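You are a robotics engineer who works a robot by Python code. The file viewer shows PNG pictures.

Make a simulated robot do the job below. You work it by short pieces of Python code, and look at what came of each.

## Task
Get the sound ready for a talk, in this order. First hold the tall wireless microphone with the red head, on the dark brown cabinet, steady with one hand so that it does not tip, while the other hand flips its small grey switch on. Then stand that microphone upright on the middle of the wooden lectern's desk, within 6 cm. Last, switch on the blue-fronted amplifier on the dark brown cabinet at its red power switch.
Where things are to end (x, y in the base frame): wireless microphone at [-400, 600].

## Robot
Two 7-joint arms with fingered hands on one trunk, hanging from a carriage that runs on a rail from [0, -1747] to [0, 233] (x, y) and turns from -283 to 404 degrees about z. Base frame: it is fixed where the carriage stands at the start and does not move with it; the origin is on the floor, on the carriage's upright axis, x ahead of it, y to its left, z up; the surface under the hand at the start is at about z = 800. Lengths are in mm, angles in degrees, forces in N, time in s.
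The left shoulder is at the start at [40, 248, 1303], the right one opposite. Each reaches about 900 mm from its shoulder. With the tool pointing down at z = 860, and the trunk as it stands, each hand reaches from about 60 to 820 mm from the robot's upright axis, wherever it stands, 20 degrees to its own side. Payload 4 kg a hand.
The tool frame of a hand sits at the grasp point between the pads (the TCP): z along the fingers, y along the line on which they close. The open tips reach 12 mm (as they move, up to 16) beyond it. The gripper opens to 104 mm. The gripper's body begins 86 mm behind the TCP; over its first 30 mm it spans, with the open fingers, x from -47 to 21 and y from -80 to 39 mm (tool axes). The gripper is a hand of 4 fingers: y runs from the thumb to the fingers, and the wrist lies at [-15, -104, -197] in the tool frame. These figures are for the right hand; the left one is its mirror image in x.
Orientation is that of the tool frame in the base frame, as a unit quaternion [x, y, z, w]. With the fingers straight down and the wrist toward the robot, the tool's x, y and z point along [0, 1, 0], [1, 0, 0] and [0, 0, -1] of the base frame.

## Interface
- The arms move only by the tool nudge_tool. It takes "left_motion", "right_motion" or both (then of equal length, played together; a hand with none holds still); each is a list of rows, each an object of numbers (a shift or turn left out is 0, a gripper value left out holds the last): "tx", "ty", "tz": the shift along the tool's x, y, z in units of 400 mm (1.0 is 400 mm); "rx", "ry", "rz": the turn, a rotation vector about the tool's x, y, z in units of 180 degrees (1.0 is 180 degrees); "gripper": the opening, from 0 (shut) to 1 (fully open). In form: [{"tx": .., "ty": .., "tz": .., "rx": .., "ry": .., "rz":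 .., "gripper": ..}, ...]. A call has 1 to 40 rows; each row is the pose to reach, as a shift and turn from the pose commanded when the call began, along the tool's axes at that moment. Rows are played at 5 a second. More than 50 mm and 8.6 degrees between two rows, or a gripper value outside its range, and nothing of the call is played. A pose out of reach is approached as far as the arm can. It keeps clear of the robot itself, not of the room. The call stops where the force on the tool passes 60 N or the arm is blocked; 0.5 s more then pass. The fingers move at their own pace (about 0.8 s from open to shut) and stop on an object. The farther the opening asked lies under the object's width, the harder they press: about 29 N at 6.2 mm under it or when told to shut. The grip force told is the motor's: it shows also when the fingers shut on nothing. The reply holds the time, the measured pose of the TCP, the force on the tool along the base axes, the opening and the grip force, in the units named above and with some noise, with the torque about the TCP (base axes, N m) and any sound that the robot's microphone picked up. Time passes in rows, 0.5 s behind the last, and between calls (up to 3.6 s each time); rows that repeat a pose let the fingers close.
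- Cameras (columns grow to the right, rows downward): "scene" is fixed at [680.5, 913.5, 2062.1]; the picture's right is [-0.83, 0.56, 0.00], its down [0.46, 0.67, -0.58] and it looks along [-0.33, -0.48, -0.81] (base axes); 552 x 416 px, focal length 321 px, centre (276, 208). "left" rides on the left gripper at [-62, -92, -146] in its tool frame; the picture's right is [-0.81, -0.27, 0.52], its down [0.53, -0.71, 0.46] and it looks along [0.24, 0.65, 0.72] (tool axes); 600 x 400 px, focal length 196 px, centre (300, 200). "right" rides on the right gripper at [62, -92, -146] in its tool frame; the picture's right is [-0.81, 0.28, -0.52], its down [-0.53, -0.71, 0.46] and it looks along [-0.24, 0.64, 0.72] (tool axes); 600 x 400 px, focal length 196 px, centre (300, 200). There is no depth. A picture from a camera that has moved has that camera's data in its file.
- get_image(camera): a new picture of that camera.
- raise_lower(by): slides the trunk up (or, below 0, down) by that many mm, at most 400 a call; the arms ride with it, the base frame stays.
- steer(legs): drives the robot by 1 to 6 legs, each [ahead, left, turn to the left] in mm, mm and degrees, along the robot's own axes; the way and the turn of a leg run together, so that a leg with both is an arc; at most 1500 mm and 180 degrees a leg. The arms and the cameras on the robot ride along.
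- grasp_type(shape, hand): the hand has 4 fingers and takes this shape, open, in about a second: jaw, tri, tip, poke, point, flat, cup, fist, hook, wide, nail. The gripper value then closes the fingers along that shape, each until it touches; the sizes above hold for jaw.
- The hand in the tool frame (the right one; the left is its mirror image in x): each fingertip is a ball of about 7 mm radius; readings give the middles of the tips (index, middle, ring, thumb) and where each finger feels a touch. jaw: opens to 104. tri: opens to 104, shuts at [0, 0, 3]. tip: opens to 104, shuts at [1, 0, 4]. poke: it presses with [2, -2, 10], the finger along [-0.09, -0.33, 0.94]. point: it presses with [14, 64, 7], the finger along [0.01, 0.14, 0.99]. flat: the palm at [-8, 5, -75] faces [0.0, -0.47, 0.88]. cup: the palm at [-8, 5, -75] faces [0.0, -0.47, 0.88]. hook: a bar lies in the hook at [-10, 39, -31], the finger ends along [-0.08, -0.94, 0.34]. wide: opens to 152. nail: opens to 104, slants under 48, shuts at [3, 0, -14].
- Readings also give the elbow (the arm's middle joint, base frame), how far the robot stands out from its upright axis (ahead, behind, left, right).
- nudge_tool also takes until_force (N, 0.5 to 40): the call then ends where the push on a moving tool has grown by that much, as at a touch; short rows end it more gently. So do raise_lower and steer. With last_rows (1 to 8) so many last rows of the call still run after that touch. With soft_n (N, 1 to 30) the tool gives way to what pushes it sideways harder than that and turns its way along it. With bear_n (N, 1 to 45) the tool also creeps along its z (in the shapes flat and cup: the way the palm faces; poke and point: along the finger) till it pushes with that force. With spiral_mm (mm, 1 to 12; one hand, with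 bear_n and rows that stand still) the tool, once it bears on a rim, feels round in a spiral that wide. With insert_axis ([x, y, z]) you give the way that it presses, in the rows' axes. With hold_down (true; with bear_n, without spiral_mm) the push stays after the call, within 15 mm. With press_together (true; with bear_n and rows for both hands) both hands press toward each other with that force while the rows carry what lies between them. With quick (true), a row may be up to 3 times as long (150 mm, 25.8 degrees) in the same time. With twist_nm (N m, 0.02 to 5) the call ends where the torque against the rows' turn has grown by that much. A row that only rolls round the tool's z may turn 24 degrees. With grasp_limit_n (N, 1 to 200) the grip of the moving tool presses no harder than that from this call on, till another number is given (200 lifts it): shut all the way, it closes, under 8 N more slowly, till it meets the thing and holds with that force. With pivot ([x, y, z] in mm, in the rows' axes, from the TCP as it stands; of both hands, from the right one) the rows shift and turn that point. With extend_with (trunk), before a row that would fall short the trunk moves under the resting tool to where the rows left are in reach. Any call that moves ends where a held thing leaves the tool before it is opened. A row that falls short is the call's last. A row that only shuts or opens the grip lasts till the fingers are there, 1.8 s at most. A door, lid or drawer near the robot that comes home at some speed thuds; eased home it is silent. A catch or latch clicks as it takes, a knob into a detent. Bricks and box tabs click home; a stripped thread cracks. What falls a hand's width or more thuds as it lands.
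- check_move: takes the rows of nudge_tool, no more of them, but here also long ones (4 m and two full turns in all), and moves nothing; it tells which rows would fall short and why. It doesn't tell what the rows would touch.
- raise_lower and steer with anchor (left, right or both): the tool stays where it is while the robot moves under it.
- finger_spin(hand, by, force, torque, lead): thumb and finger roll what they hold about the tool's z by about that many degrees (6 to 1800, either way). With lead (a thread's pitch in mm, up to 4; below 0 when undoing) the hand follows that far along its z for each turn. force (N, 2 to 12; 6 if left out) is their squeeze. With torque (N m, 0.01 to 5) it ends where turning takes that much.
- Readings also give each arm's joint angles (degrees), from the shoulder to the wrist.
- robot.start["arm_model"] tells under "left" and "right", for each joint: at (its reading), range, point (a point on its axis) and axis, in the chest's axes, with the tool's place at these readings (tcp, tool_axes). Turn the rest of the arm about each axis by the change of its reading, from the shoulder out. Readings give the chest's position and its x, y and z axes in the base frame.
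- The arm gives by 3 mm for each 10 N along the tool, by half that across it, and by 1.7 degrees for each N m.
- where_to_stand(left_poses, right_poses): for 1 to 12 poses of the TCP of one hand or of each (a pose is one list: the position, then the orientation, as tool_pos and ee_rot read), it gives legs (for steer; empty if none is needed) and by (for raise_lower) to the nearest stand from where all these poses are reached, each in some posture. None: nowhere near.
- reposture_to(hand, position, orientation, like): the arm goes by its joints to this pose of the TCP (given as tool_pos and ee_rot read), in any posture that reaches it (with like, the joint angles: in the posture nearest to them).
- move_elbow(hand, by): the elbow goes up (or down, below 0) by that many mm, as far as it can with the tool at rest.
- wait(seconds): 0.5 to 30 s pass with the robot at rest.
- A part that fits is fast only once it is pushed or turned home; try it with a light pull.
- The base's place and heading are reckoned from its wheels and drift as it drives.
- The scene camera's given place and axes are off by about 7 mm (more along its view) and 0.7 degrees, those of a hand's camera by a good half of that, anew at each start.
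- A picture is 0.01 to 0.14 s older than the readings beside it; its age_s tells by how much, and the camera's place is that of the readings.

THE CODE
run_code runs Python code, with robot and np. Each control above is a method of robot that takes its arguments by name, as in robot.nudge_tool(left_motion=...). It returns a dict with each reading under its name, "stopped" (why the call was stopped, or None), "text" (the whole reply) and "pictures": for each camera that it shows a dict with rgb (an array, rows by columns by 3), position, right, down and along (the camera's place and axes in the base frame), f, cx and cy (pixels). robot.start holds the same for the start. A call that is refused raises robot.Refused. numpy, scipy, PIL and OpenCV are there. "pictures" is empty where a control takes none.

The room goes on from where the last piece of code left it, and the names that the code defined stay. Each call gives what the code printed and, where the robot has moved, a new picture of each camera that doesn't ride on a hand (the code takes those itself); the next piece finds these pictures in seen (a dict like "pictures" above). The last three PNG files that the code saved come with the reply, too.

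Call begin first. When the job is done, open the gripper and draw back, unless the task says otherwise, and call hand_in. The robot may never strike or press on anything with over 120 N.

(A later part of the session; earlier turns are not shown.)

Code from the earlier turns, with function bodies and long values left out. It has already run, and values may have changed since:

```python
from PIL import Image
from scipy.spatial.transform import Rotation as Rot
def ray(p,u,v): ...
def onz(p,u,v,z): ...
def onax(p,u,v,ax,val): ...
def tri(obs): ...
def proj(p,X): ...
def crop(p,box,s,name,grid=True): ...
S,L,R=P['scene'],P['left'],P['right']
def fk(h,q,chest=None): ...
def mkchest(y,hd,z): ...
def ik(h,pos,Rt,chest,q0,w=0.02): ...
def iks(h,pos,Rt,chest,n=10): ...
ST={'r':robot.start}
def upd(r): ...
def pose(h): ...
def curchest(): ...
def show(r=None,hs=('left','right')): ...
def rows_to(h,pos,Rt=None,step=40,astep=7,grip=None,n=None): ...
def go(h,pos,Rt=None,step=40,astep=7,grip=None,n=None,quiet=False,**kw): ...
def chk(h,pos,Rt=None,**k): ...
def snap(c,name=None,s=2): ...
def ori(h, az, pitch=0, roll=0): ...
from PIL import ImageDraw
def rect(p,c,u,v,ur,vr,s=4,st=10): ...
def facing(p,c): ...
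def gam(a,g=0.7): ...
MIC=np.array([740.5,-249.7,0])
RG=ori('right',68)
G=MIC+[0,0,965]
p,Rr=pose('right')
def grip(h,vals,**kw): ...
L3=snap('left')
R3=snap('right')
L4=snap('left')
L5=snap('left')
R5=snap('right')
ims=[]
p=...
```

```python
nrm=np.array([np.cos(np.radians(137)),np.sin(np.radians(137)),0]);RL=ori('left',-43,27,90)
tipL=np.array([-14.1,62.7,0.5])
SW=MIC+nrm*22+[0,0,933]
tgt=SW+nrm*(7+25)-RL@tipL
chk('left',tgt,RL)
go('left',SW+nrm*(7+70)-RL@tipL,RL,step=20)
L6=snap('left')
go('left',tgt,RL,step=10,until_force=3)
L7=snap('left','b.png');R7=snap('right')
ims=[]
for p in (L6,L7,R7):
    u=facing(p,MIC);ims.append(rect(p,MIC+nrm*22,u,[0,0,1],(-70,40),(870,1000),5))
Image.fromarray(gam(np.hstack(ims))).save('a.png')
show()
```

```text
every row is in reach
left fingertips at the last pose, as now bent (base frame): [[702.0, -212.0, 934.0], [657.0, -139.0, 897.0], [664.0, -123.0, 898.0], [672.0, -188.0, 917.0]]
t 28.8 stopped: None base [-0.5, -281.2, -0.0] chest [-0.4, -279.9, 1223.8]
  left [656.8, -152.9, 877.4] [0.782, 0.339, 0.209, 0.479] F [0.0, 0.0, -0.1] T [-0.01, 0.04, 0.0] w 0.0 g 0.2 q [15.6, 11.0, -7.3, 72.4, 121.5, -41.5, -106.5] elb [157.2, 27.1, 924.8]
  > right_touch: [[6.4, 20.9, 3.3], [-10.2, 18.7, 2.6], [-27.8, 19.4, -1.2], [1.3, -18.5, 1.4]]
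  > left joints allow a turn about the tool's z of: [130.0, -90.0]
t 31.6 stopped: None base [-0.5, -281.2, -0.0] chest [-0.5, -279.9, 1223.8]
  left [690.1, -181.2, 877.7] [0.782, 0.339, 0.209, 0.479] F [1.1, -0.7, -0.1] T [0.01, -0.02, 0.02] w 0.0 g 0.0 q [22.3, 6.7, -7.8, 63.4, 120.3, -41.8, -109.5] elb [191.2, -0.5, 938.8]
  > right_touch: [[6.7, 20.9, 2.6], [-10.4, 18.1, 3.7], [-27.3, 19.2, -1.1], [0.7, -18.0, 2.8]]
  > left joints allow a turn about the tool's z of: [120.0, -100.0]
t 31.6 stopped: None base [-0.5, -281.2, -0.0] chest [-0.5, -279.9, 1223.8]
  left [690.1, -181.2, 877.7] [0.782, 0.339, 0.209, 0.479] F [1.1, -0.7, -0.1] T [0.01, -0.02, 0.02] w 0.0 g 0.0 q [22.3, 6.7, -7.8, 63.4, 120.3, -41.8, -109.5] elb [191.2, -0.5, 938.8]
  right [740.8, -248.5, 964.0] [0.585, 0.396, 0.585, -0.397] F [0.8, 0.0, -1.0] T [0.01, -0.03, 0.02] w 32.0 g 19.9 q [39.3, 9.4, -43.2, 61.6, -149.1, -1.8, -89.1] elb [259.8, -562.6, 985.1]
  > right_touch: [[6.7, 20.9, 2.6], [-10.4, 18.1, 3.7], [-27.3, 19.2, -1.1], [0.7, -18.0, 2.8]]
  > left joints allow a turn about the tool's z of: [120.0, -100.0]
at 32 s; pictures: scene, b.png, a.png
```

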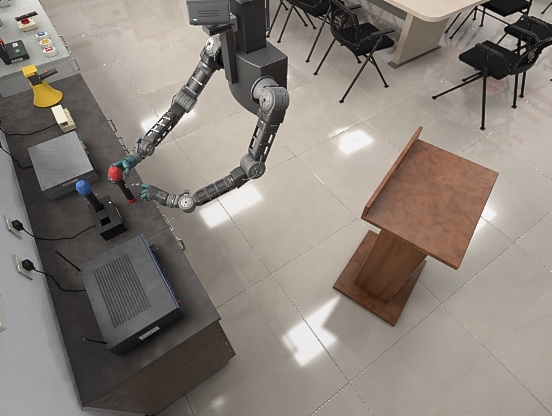

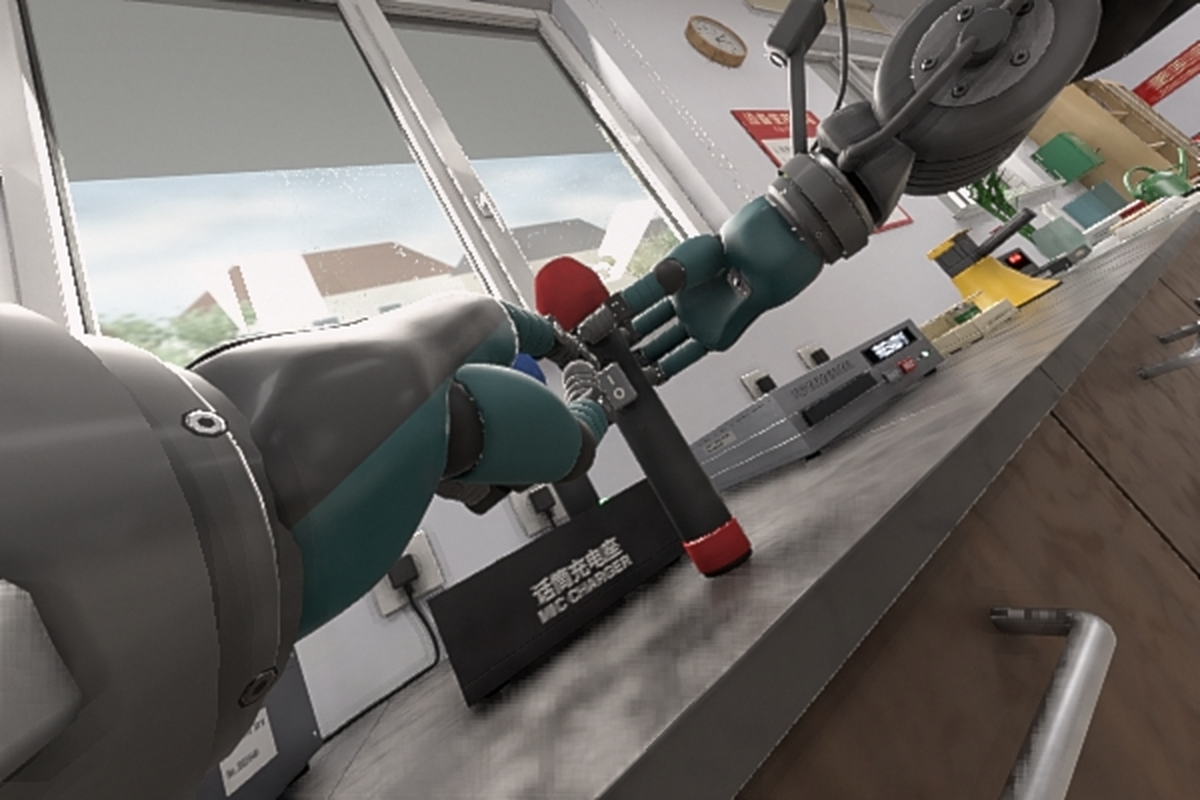

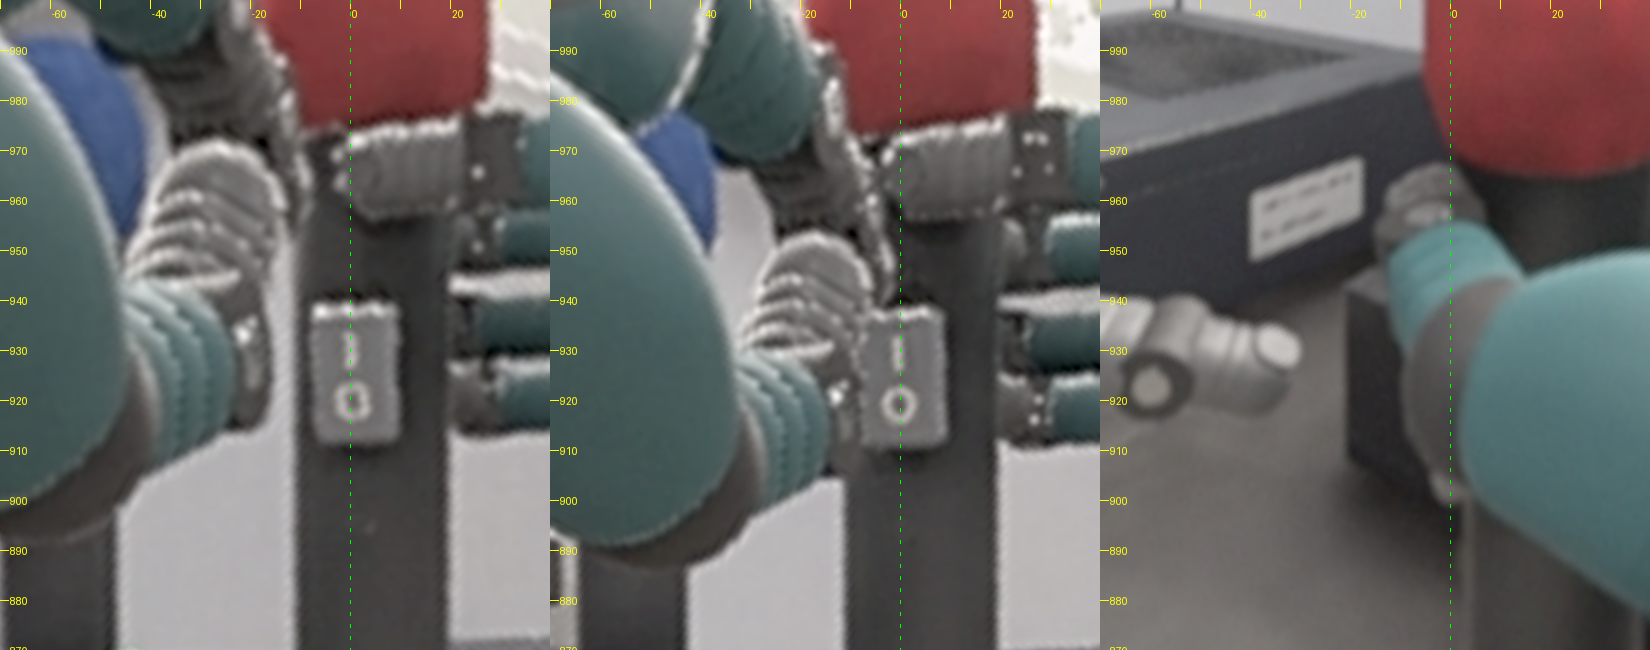

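```python
def tips(h):
    p,Rr=pose(h);return np.array(ST['r'][h+'_fingertips'])@Rr.T+p
def mark(p,box,s,pts,name,rad=7):
    im=Image.fromarray(gam(p['rgb'])).crop(box);im=im.resize((int(im.width*s),int(im.height*s)),Image.BICUBIC);d=ImageDraw.Draw(im)
    for X in pts:
        uv=(proj(p,X)-box[:2])*s;rr=rad*p['f']/((X-p['position'])@p['along'])*s
        d.ellipse([uv[0]-rr,uv[1]-rr,uv[0]+rr,uv[1]+rr],outline=(255,255,0));d.ellipse([uv[0]-2,uv[1]-2,uv[0]+2,uv[1]+2],fill=(255,0,0))
    im.save(name)
tl=tips('left');trr=tips('right');print(tl,trr,SW)
mark(L7,(265,140,345,220),11,[tl[0],tl[3],trr[3],SW],'a.png')
c=proj(R7,tl[0]).astype(int)
mark(R7,(c[0]-40,c[1]-70,c[0]+50,c[1]+30),9,[tl[0],trr[3],SW],'b.png')
```

```text
[[ 701.5  -211.31  933.32]
 [ 656.22 -138.79  896.97]
 [ 662.89 -121.9   898.26]
 [ 670.87 -187.85  918.07]] [[ 766.29 -254.26  969.87]
 [ 764.21 -254.81  952.57]
 [ 764.32 -257.21  936.97]
 [ 720.08 -237.55  964.23]] [ 724.41 -234.7   933.  ]
at 32 s; pictures: a.png, b.png
```

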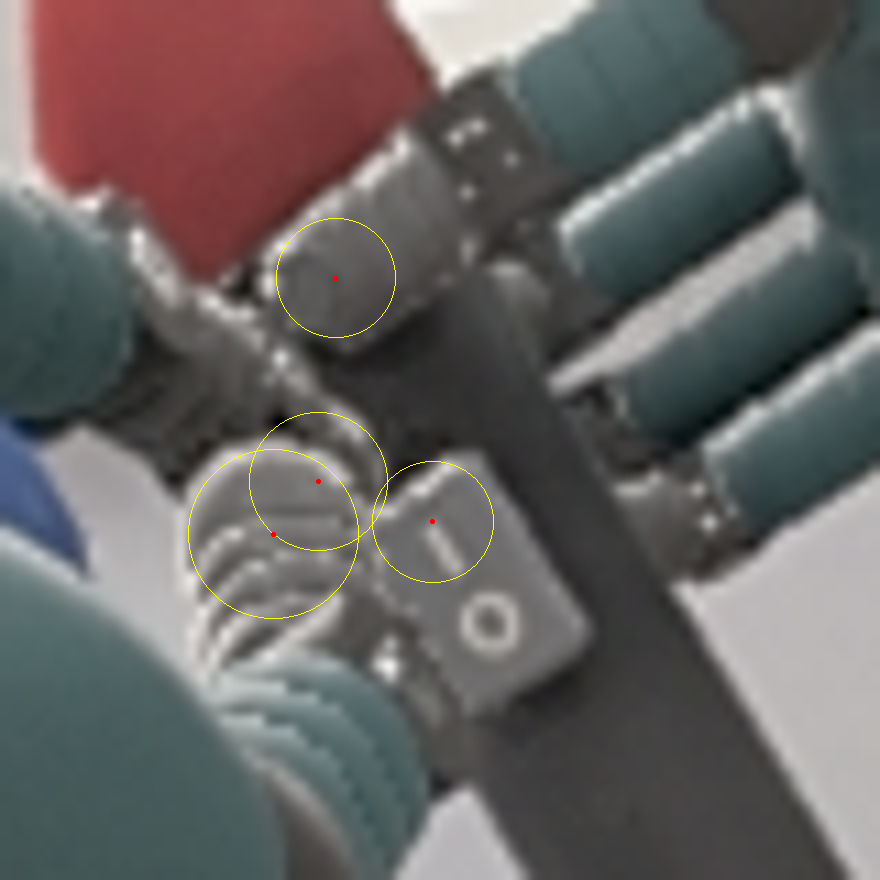

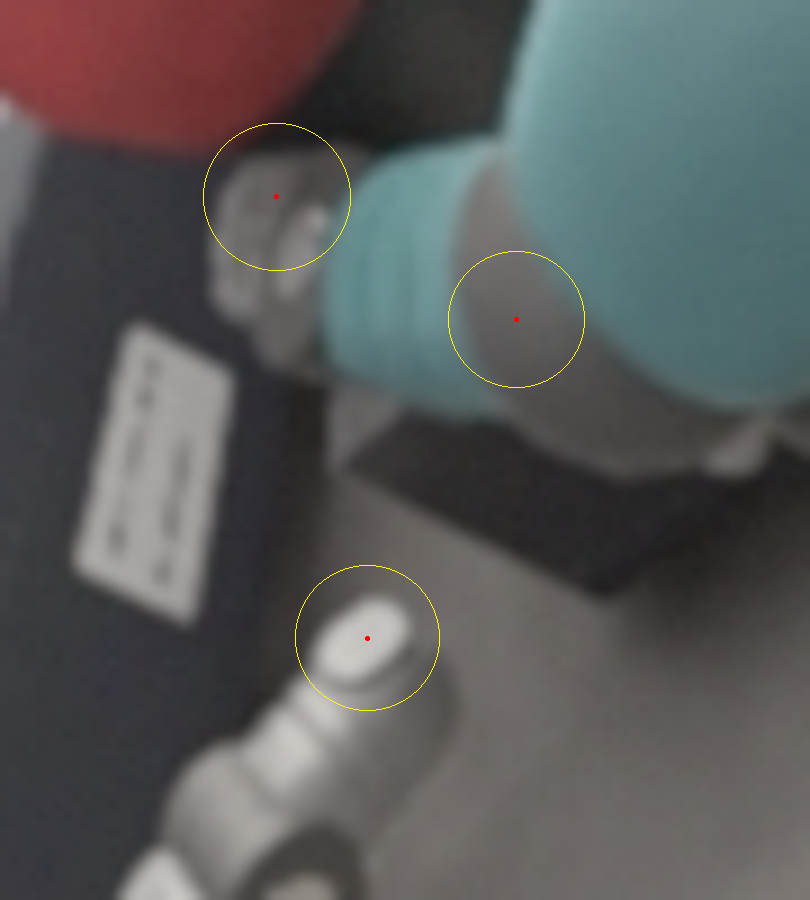

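```python
SW=MIC+nrm*22+[0,0,932.5]
go('left',SW+nrm*(7+8)-RL@tipL,RL,step=6,until_force=3)
r=go('left',SW+nrm*(7-8)-RL@tipL,RL,step=1.0,until_force=5,quiet=True);show(r)
print(tips('left')[0],(tips('left')[0]-MIC)@nrm-7)
L8=snap('left')
crop(L8,(265,140,345,220),11,'a.png')
```

```text
t 32.8 stopped: None base [-0.5, -281.2, -0.0] chest [-0.5, -279.9, 1223.8]
  left [703.1, -194.6, 877.2] [0.781, 0.342, 0.208, 0.48] F [0.0, 0.1, -0.1] T [-0.01, -0.01, 0.02] w 0.0 g 0.1 q [24.8, 4.6, -7.6, 59.5, 120.1, -41.7, -111.1] elb [203.3, -11.9, 940.7]
  > right_touch: [[7.6, 21.0, 3.3], [-9.3, 18.7, 3.2], [-26.7, 18.4, -1.2], [1.3, -17.2, 2.1]]
  > left joints allow a turn about the tool's z of: [110.0, -110.0]
t 36.1 stopped: stopped in row 14 (left hand): the force on the tool changed by as much as was asked; the commanded pose now lies on the row's line, as far along as the tool got base [-0.5, -281.2, -0.0] chest [-0.4, -280.0, 1223.8]
  left [710.1, -201.8, 876.2] [0.779, 0.341, 0.208, 0.483] F [-1.3, 1.5, 0.0] T [-0.03, -0.05, -0.02] w 0.0 g 0.1 q [26.5, 3.3, -7.0, 56.6, 120.4, -42.6, -112.9] elb [213.9, -18.0, 948.7]
  right [740.9, -249.1, 964.1] [0.585, 0.396, 0.586, -0.397] F [1.5, -0.3, -0.6] T [-0.05, -0.02, 0.01] w 32.0 g 19.8 q [39.5, 9.5, -43.4, 61.5, -149.0, -2.0, -89.0] elb [263.7, -561.9, 984.4]
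  > left_touch: [[-11.3, 67.8, 5.0], -, -, -]
  > right_touch: [[6.6, 20.4, 3.6], [-9.6, 18.4, 2.9], [-27.6, 19.3, -0.6], [1.3, -18.4, 1.3]]
  > left joints allow a turn about the tool's z of: [110.0, -120.0]
  > heard: click
  > stopped in row 14 (left hand): the force on the tool changed by as much as was asked; the commanded pose now lies on the row's line, as far along as the tool got
[ 721.24 -230.04  931.56] 20.49601602586282
at 36 s; pictures: scene, a.png
```

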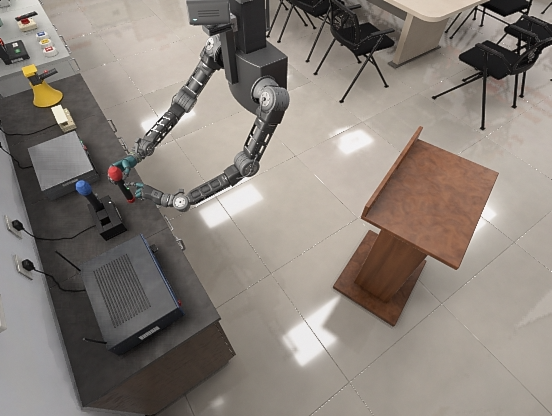

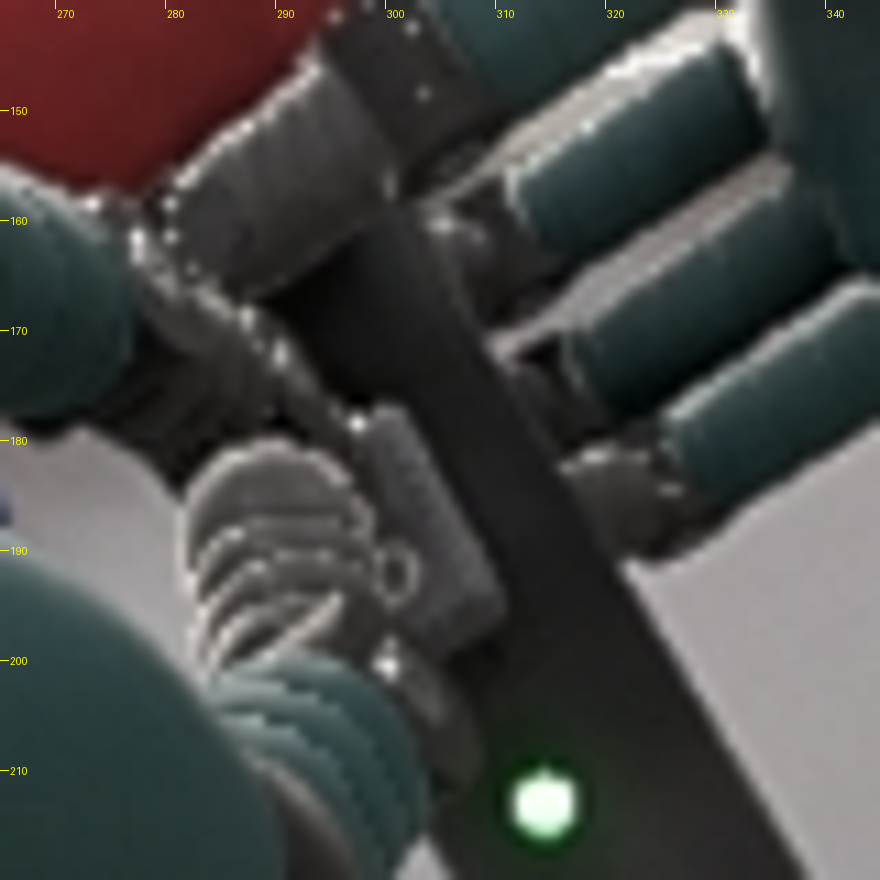

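```python
p,_=pose('left')
go('left',p+nrm*40,RL,step=10)
go('left',p+nrm*190+[0,0,50],RL,step=25)
L9=snap('left')
r=upd(robot.wait(seconds=1));show(r,('right',))
pr,Rr=pose('right');G0=pr.copy();print('grasp pose',G0)
go('right',pr+[0,0,40],Rr,step=6)
r=upd(robot.wait(seconds=1));show(r,('right',))
L10=snap('left');R10=snap('right')
ims=[]
for p in (L9,L10,R10):
    u=facing(p,MIC);ims.append(rect(p,MIC,u,[0,0,1],(-55,55),(780,1100),3.5))
Image.fromarray(gam(np.hstack(ims))).save('a.png')
```

```text
t 37.4 stopped: None base [-0.5, -281.2, -0.0] chest [-0.3, -280.1, 1223.8]
  left [680.3, -173.6, 876.3] [0.784, 0.342, 0.209, 0.474] F [0.9, -0.6, 0.3] T [0.03, 0.0, -0.06] w 0.0 g 0.0 q [20.0, 7.6, -7.4, 66.8, 118.7, -41.2, -107.3] elb [179.7, 8.5, 928.2]
  > right_touch: [[5.5, 21.1, 3.1], [-9.6, 18.6, 2.5], [-27.0, 19.1, -0.8], [0.6, -18.1, 2.1]]
  > left joints allow a turn about the tool's z of: [120.0, -90.0]
t 39.4 stopped: None base [-0.5, -281.2, -0.0] chest [-0.4, -280.0, 1223.8]
  left [571.3, -72.9, 926.3] [0.782, 0.339, 0.207, 0.481] F [0.0, 0.1, 0.7] T [-0.02, 0.02, 0.02] w 0.0 g 0.1 q [-0.8, 21.5, 0.9, 95.6, 121.5, -41.9, -94.1] elb [68.1, 86.9, 921.6]
  > right_touch: [[6.5, 21.1, 3.7], [-10.2, 18.8, 3.4], [-27.0, 19.0, -0.5], [1.3, -18.2, 1.6]]
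  > left joints allow a turn about the tool's z of: [140.0, -80.0]
t 40.4 stopped: None base [-0.5, -281.2, -0.0] chest [-0.5, -279.9, 1223.8]
  right [740.7, -249.1, 963.7] [0.585, 0.396, 0.586, -0.397] F [-0.2, -0.6, -0.2] T [0.01, -0.06, -0.02] w 32.3 g 20.5 q [39.4, 9.5, -43.4, 61.5, -149.0, -2.0, -89.0] elb [263.7, -561.9, 984.4]
  > left_mean force: [-0.17, -0.02, 0.06]
  > right_mean force: [0.06, -0.03, 0.27]
  > right_touch: [[6.0, 20.3, 3.3], [-10.0, 19.5, 2.7], [-27.2, 19.7, -1.0], [0.8, -17.7, 0.7]]
grasp pose [ 740.7 -249.1  963.7]
t 42.4 stopped: None base [-0.5, -281.2, -0.0] chest [0.1, -280.2, 1224.2]
  right [741.9, -250.3, 1003.5] [0.585, 0.396, 0.585, -0.397] F [-0.9, 1.0, -2.5] T [-0.04, -0.02, 0.0] w 32.3 g 20.0 q [38.3, 8.8, -37.7, 67.6, -141.1, 5.3, -100.4] elb [256.3, -561.5, 983.7]
  > right_touch: [[6.4, 21.0, 3.1], [-9.7, 19.1, 2.1], [-28.7, 19.2, -0.7], [0.5, -18.0, 2.3]]
  > right joints allow a turn about the tool's z of: [110.0, -50.0]
t 43.4 stopped: None base [-0.5, -281.2, -0.0] chest [0.1, -280.1, 1224.2]
  right [741.6, -250.2, 1003.8] [0.585, 0.396, 0.585, -0.397] F [1.1, 0.1, -2.8] T [-0.03, 0.01, -0.01] w 31.7 g 20.6 q [38.2, 8.7, -37.6, 67.7, -141.2, 5.4, -100.4] elb [256.3, -561.5, 983.7]
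  > left_mean force: [0.05, 0.17, -0.28]
  > right_mean force: [-0.09, 0.18, -2.56]
  > right_touch: [[5.8, 21.6, 2.3], [-9.9, 18.7, 3.7], [-26.3, 18.7, -0.3], [0.8, -17.5, 1.7]]
at 43 s; pictures: scene, a.png
```

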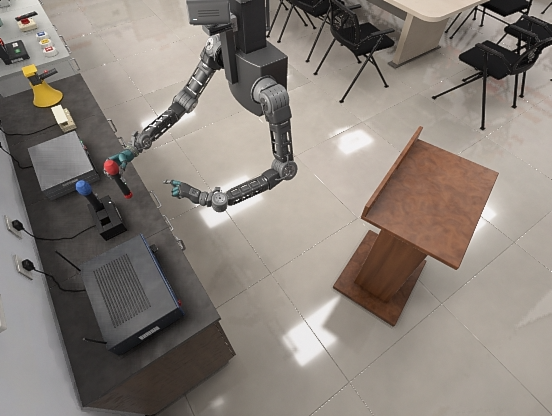

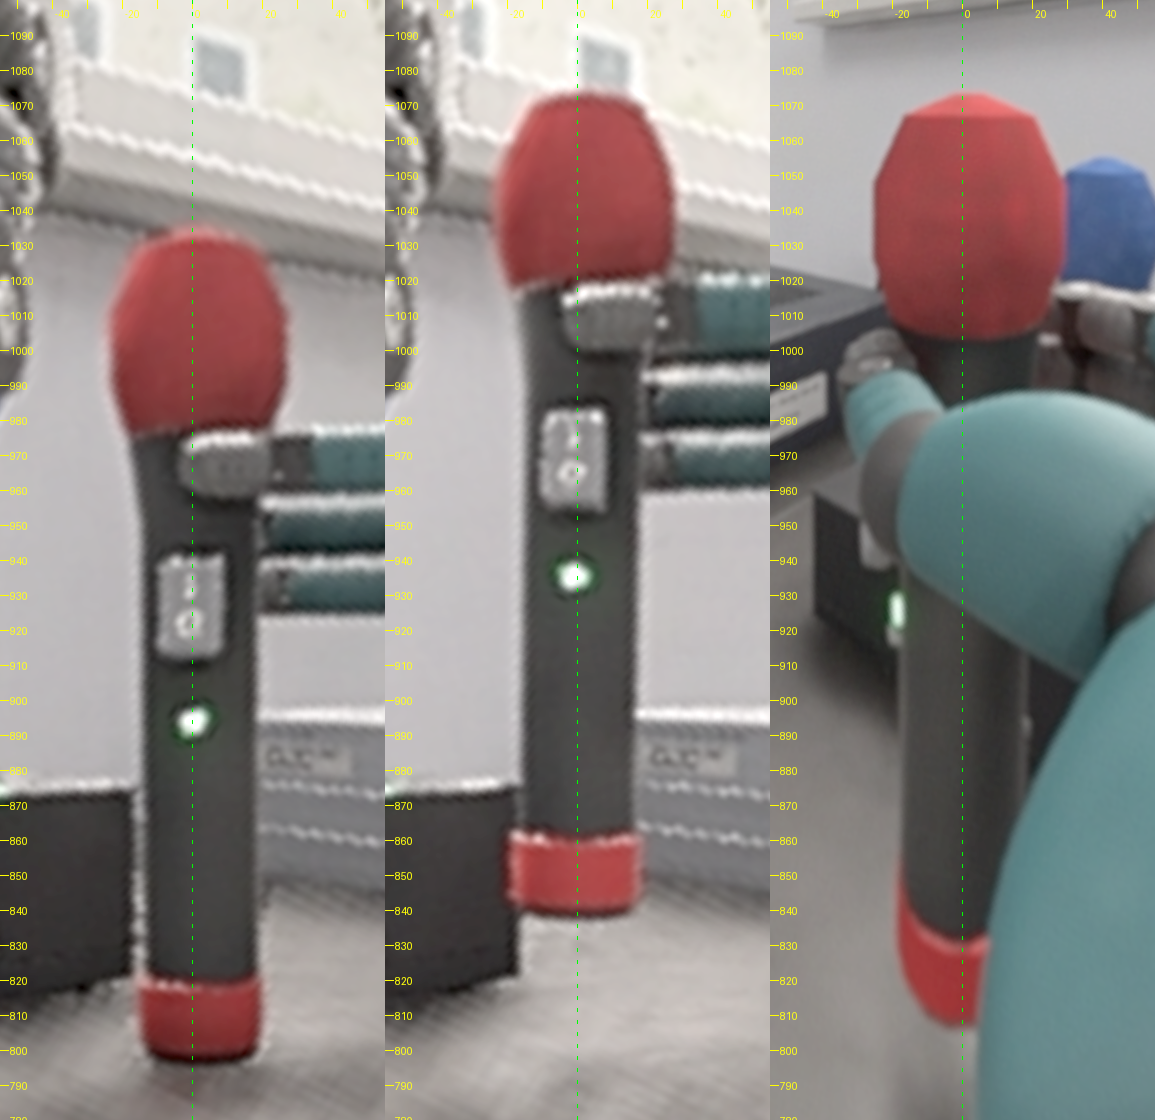

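```python
r=upd(robot.raise_lower(by=270));show(r)
r=upd(robot.steer(legs=[[0,0,60]]));show(r,('right',))
La=snap('left','a.png');Ra=snap('right','b.png')
```

```text
t 47.3 stopped: None base [-0.5, -281.2, -0.0] chest [-0.1, -279.6, 1490.5]
  left [571.6, -72.1, 1194.9] [0.781, 0.339, 0.207, 0.481] F [0.0, -0.5, 0.3] T [0.02, 0.04, -0.02] w 0.0 g 0.1 q [-0.9, 22.4, 0.3, 96.0, 122.5, -41.2, -94.3] elb [62.5, 90.2, 1189.6]
  right [741.3, -252.5, 1273.7] [0.586, 0.396, 0.585, -0.397] F [-0.9, -0.9, -2.6] T [0.04, 0.02, 0.0] w 31.3 g 20.2 q [38.2, 8.7, -37.3, 67.9, -141.1, 5.8, -100.7] elb [259.7, -558.5, 1250.4]
  > right_touch: [[6.7, 21.3, 3.8], [-10.0, 17.7, 3.8], [-27.0, 18.1, 0.1], [1.9, -18.1, 2.4]]
t 50.4 stopped: None base [-1.5, -283.5, 60.6] chest [0.0, -279.8, 1490.6]
  right [341.6, 378.1, 1273.2] [-0.308, -0.636, -0.307, 0.637] F [-0.8, 0.9, -2.6] T [-0.02, -0.04, 0.0] w 30.7 g 19.5 q [38.2, 8.6, -37.2, 68.0, -141.2, 5.9, -100.7] elb [368.1, -191.9, 1253.8]
  > right_touch: [[6.2, 21.9, 3.9], [-9.7, 18.7, 3.8], [-26.9, 18.2, 0.1], [1.1, -19.6, 1.6]]
at 50 s; pictures: scene, a.png, b.png
```

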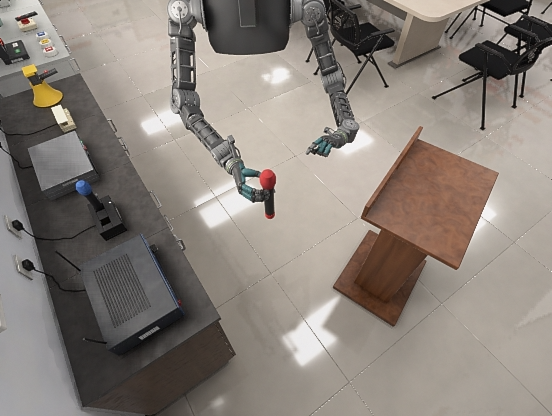

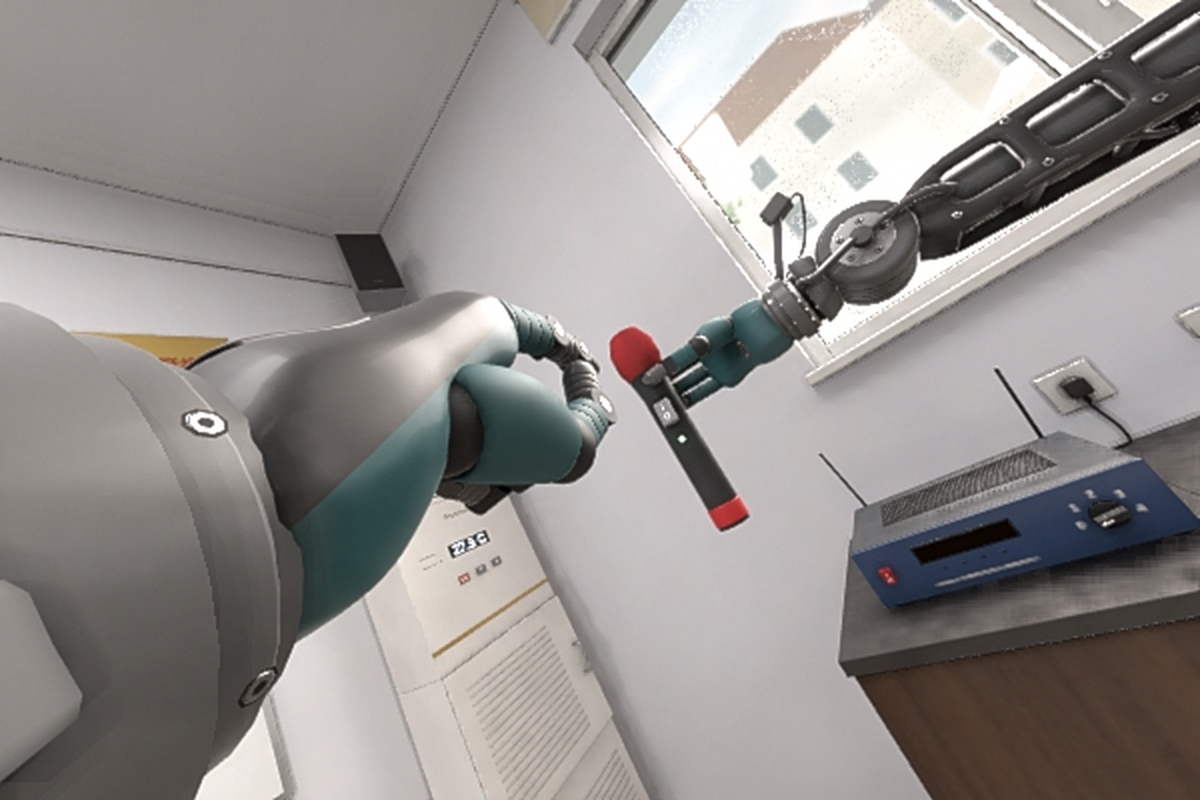

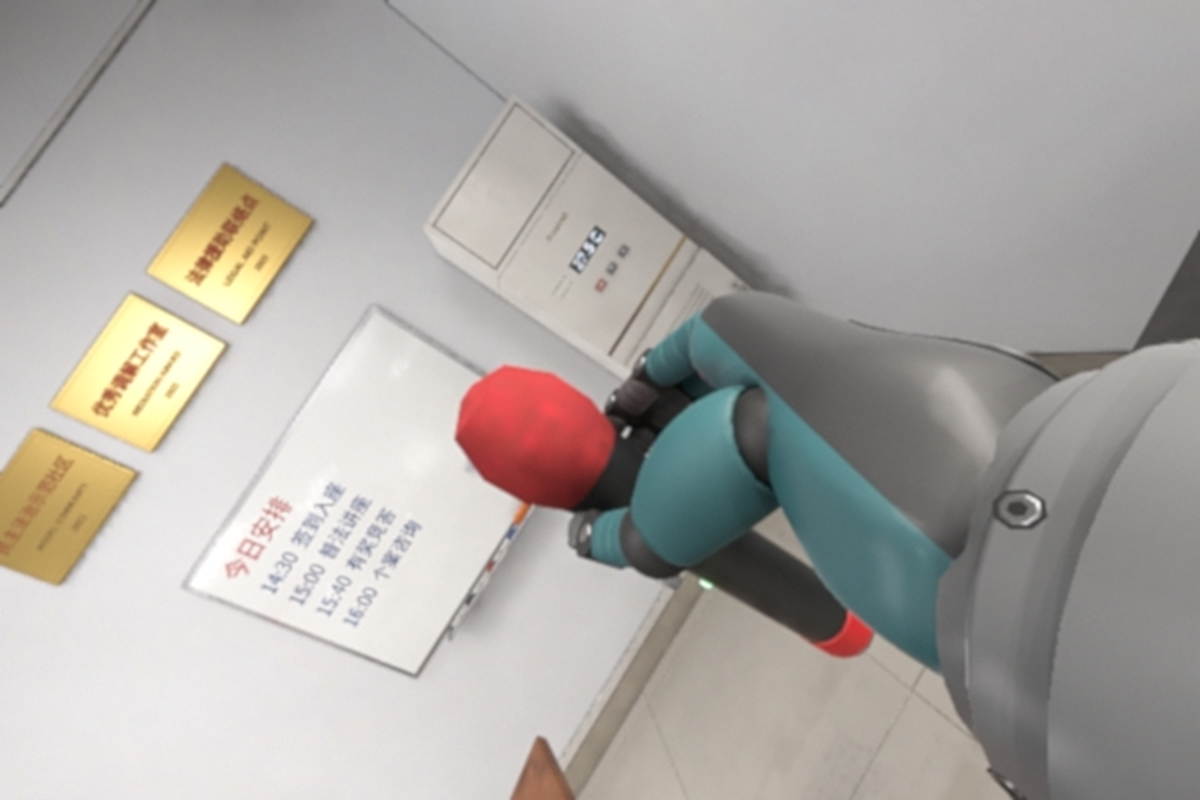

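```python
r=upd(robot.steer(legs=[[0,0,59.5]]));show(r)
Lb=snap('left','a.png');Rb=snap('right','b.png')
```

```text
t 53.5 stopped: None base [1.6, -277.9, 120.2] chest [0.2, -279.6, 1490.6]
  left [-466.9, 109.0, 1193.6] [0.096, 0.846, 0.521, 0.06] F [-0.1, -0.9, -0.5] T [-0.01, 0.01, -0.02] w 0.0 g 0.2 q [-0.9, 22.4, 0.3, 96.0, 122.5, -41.2, -94.2] elb [-354.2, -409.6, 1192.2]
  right [-397.9, 346.0, 1273.8] [-0.049, 0.706, -0.051, -0.704] F [0.7, -0.2, -2.9] T [0.02, 0.0, 0.02] w 30.7 g 20.2 q [38.2, 8.6, -37.2, 68.0, -141.2, 5.9, -100.7] elb [109.3, 83.8, 1251.1]
  > right_touch: [[6.1, 21.3, 4.7], [-9.5, 17.8, 2.7], [-26.8, 17.7, -0.1], [2.0, -18.7, 1.5]]
at 54 s; pictures: scene, a.png, b.png
```

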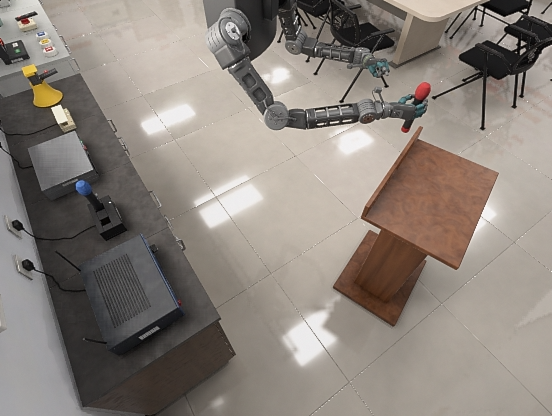

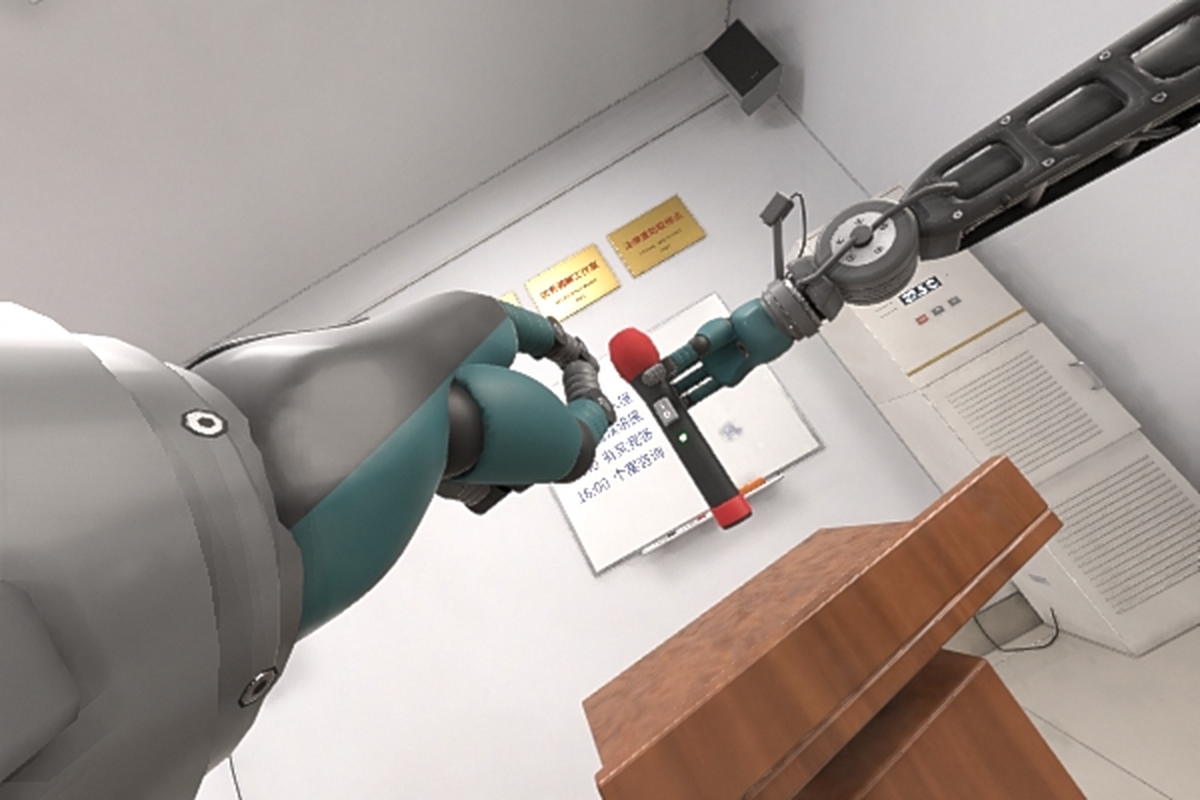

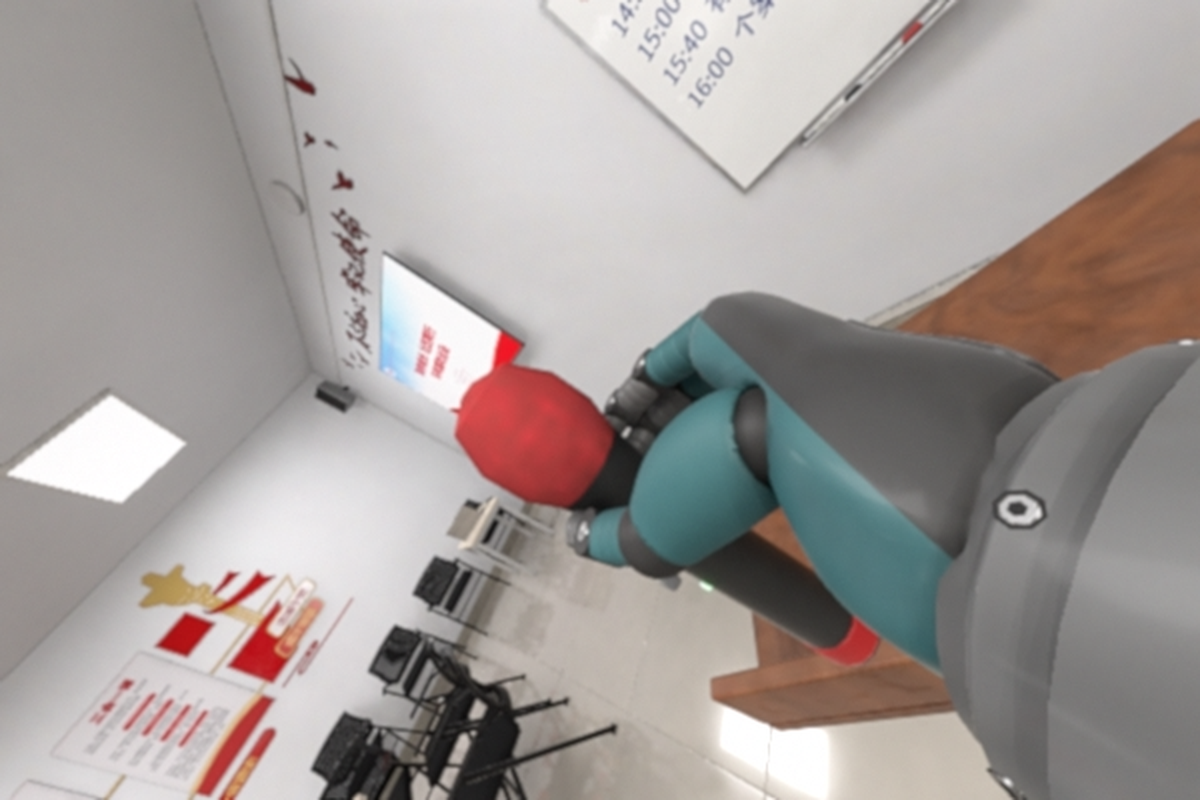

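```python
cs=[tri([(S,458,267),(Lb,410,264)]),tri([(S,498.5,173),(Lb,291.5,352)]),tri([(S,366,205.5),(Lb,503,228)]),tri([(S,420,126),(Lb,297.5,387),(Rb,356,349)]),tri([(S,361.5,216.5),(Lb,528,256)])]
for c in cs: print(c)
def mictilt(p):
    pr,_=pose('right');c=pr.copy();u=facing(p,c)
    return rect(p,c,u,[0,0,1],(-50,50),(-190,90),3.5)
print(facing(Lb,pose('right')[0]),facing(Rb,pose('right')[0]))
Image.fromarray(gam(np.hstack([mictilt(Lb),mictilt(Rb)]))).save('a.png')
```

```text
(array([-196.57,  863.51,  931.85]), [0.3, 0.3])
(array([-746.96,  662.22,  930.54]), [6.7, 6.7])
(array([ -59.39,  480.1 , 1002.36]), [0.9, 0.9])
(array([-601.21,  284.2 , 1010.3 ]), [9.5, 3.5, 11.3])
(array([-56.34, 480.57, 925.26]), [0.7, 0.7])
[ 0.99 -0.12  0.  ] [0.41 0.91 0.  ]
at 54 s; pictures: a.png
```

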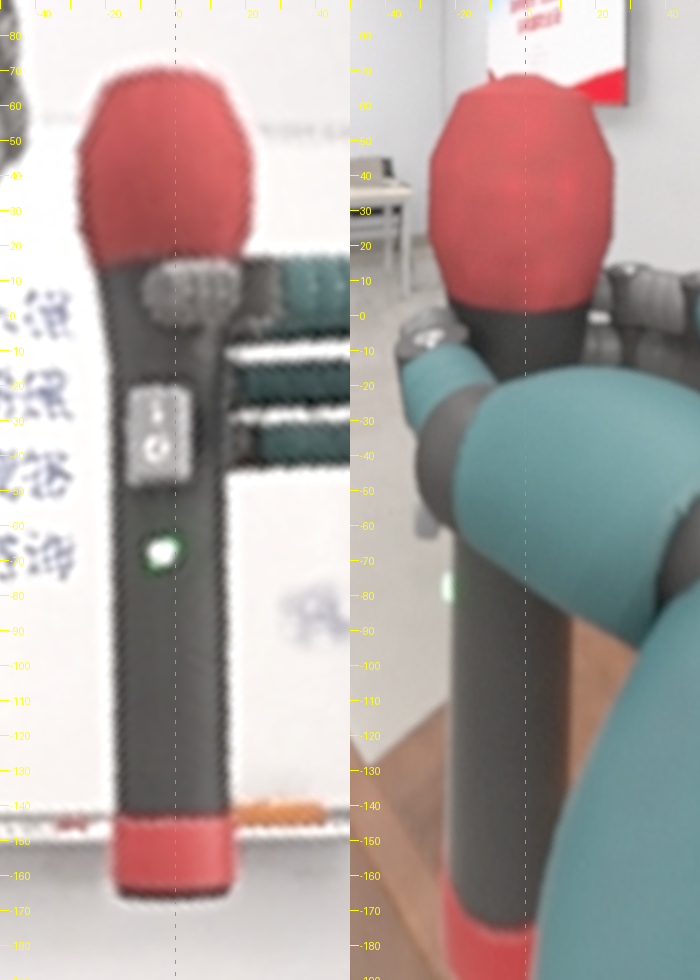

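```python
hd=np.radians(ST['r']['robot x, y, heading'][2]);d=245
r=upd(robot.steer(legs=[[d*np.sin(hd),d*np.cos(hd),0]]));show(r)
r=upd(robot.raise_lower(by=-60));show(r)
Lc=snap('left','a.png');Rc=snap('right','b.png')
pr,Rr=pose('right');print(Rr)
chk('right',[-401,590,1094],Rr)
```

```text
t 55.6 stopped: None base [-3.2, -36.5, 120.3] chest [-0.5, -37.6, 1490.0]
  left [-466.9, 351.7, 1195.3] [0.095, 0.846, 0.521, 0.06] F [0.8, -0.4, -0.6] T [0.0, 0.0, 0.01] w 0.0 g 0.0 q [-0.9, 22.4, 0.3, 96.0, 122.5, -41.1, -94.2] elb [-353.2, -169.2, 1189.6]
  right [-400.0, 589.4, 1273.2] [-0.052, 0.705, -0.052, -0.705] F [-0.2, 0.4, -2.5] T [-0.01, -0.03, -0.01] w 30.7 g 19.8 q [38.2, 8.6, -37.2, 68.0, -141.1, 5.9, -100.7] elb [109.0, 328.8, 1250.7]
  > right_touch: [[6.4, 20.6, 3.9], [-9.9, 18.0, 3.5], [-26.4, 18.3, -1.5], [1.1, -18.3, 2.3]]
t 56.9 stopped: None base [3.0, -36.9, 120.5] chest [0.1, -37.3, 1431.8]
  left [-467.3, 350.8, 1135.5] [0.096, 0.846, 0.52, 0.061] F [0.2, -0.1, -1.1] T [0.05, 0.02, 0.01] w 0.0 g 0.0 q [-0.9, 22.4, 0.4, 96.1, 122.4, -41.1, -94.1] elb [-354.8, -167.9, 1130.4]
  right [-398.4, 589.1, 1213.8] [-0.052, 0.705, -0.052, -0.705] F [0.2, 0.7, -3.1] T [0.0, 0.03, -0.01] w 30.7 g 20.4 q [38.1, 8.5, -37.0, 68.1, -140.8, 6.1, -101.2] elb [112.2, 327.8, 1188.4]
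  > right_touch: [[5.9, 20.8, 4.4], [-9.3, 17.6, 3.1], [-27.2, 18.4, -1.1], [1.4, -18.6, 1.9]]
[[ 0.   -0.15 -0.99]
 [ 0.    0.99 -0.15]
 [ 1.    0.    0.  ]]
every row is in reach
right fingertips at the last pose, as now bent (base frame): [[-408.0, 613.0, 1100.0], [-407.0, 612.0, 1083.0], [-404.0, 611.0, 1067.0], [-401.0, 566.0, 1094.0]]
at 57 s; pictures: scene, a.png, b.png
```

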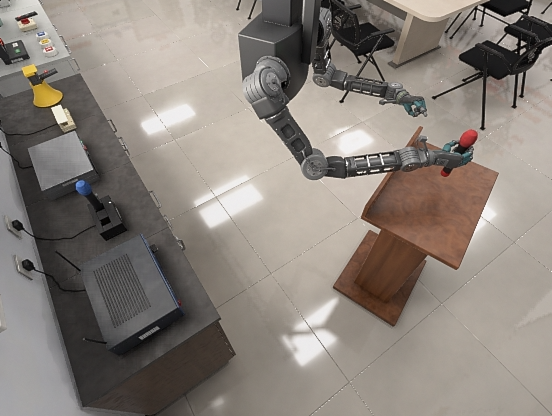

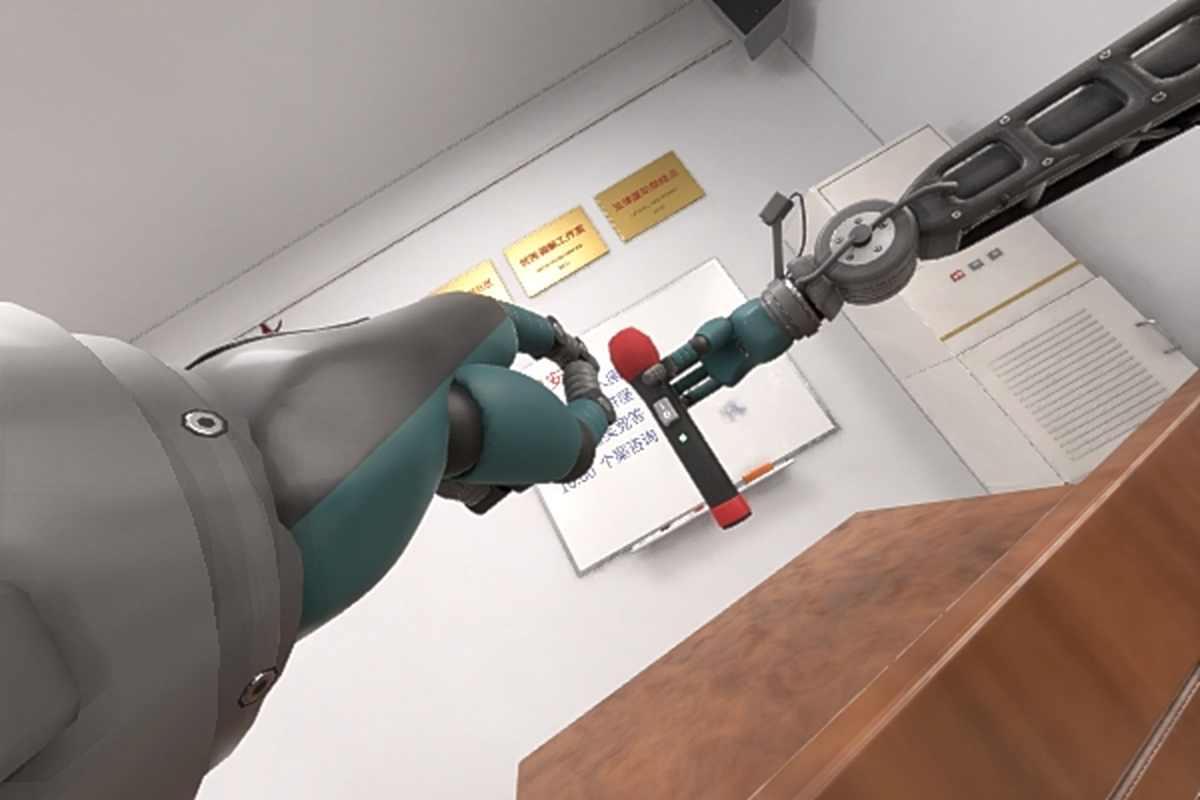

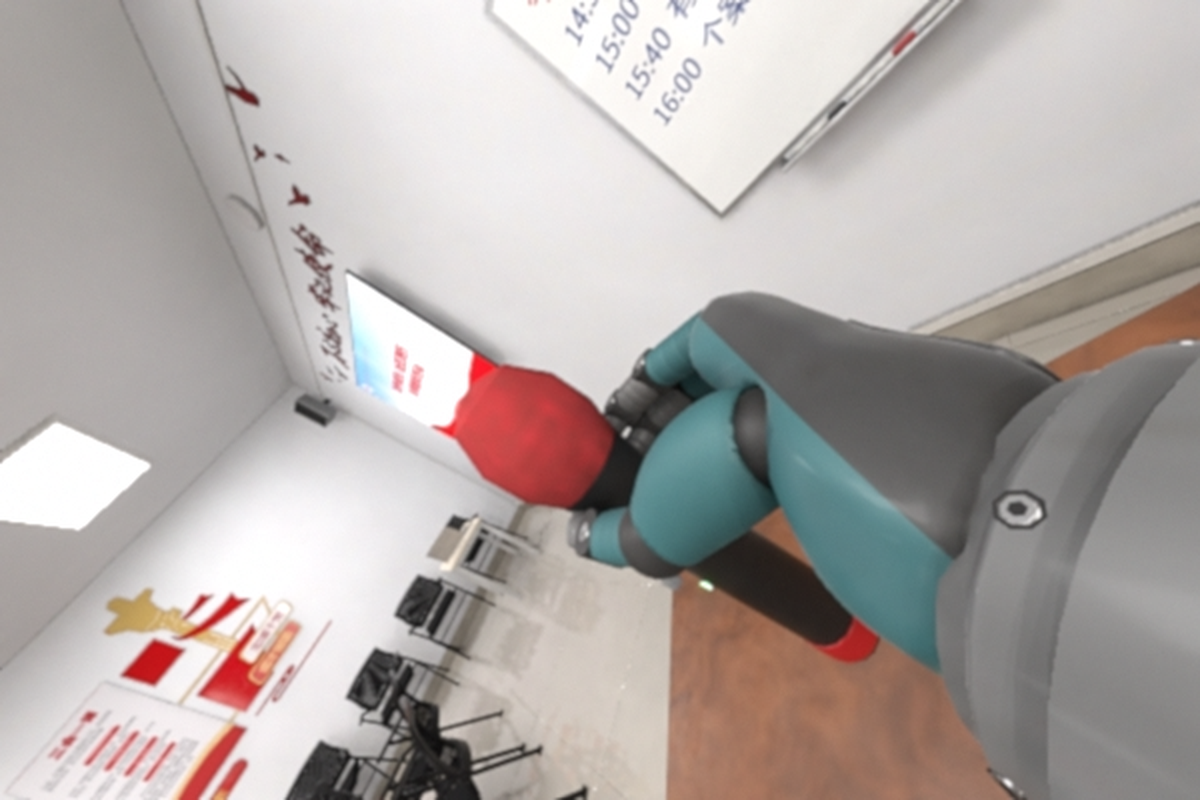

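```python
print(tri([(Lb,410,264),(Lc,428,256),(S,458,267)]),tri([(Lb,291.5,352),(Lc,259,381)]))
RP=Rot.from_rotvec([0.02,0.009,0]).as_matrix()@Rr
go('right',[-400,589,1120],RP,step=12,until_force=3)
Ld=snap('left','b.png');Rd=snap('right')
Image.fromarray(gam(np.hstack([mictilt(Ld),mictilt(Rd)]))).save('a.png')
print(fk('right',ST['r']['right_joint angles'],curchest())[2])
```

```text
(array([-198.87,  864.13,  930.75]), [2.5, 3.5, 1.6]) (array([-748.89,  676.66,  922.47]), [2.1, 2.1])
t 61.0 stopped: None base [3.0, -36.9, 120.5] chest [0.1, -37.5, 1431.8]
  right [-402.0, 587.3, 1120.0] [0.06, -0.703, 0.045, 0.707] F [0.2, -0.2, -2.4] T [0.0, -0.04, 0.03] w 30.8 g 20.4 q [43.5, 8.9, -54.8, 49.7, -136.9, -14.2, -93.8] elb [94.3, 340.3, 1207.7]
  > right_touch: [[5.9, 20.8, 2.8], [-9.6, 19.2, 3.0], [-26.9, 18.1, 0.2], [0.8, -18.1, 2.1]]
  > right joints allow a turn about the tool's z of: [100.0, -20.0]
[[ 132.55   85.84 1431.79]
 [ 194.61  121.95 1431.79]
 [ 174.32  186.71 1361.98]
 [  97.81  338.8  1208.59]
 [  15.    404.89 1159.68]
 [-190.75  513.38 1104.44]
 [-239.    539.59 1105.19]]
at 61 s; pictures: scene, b.png, a.png
```

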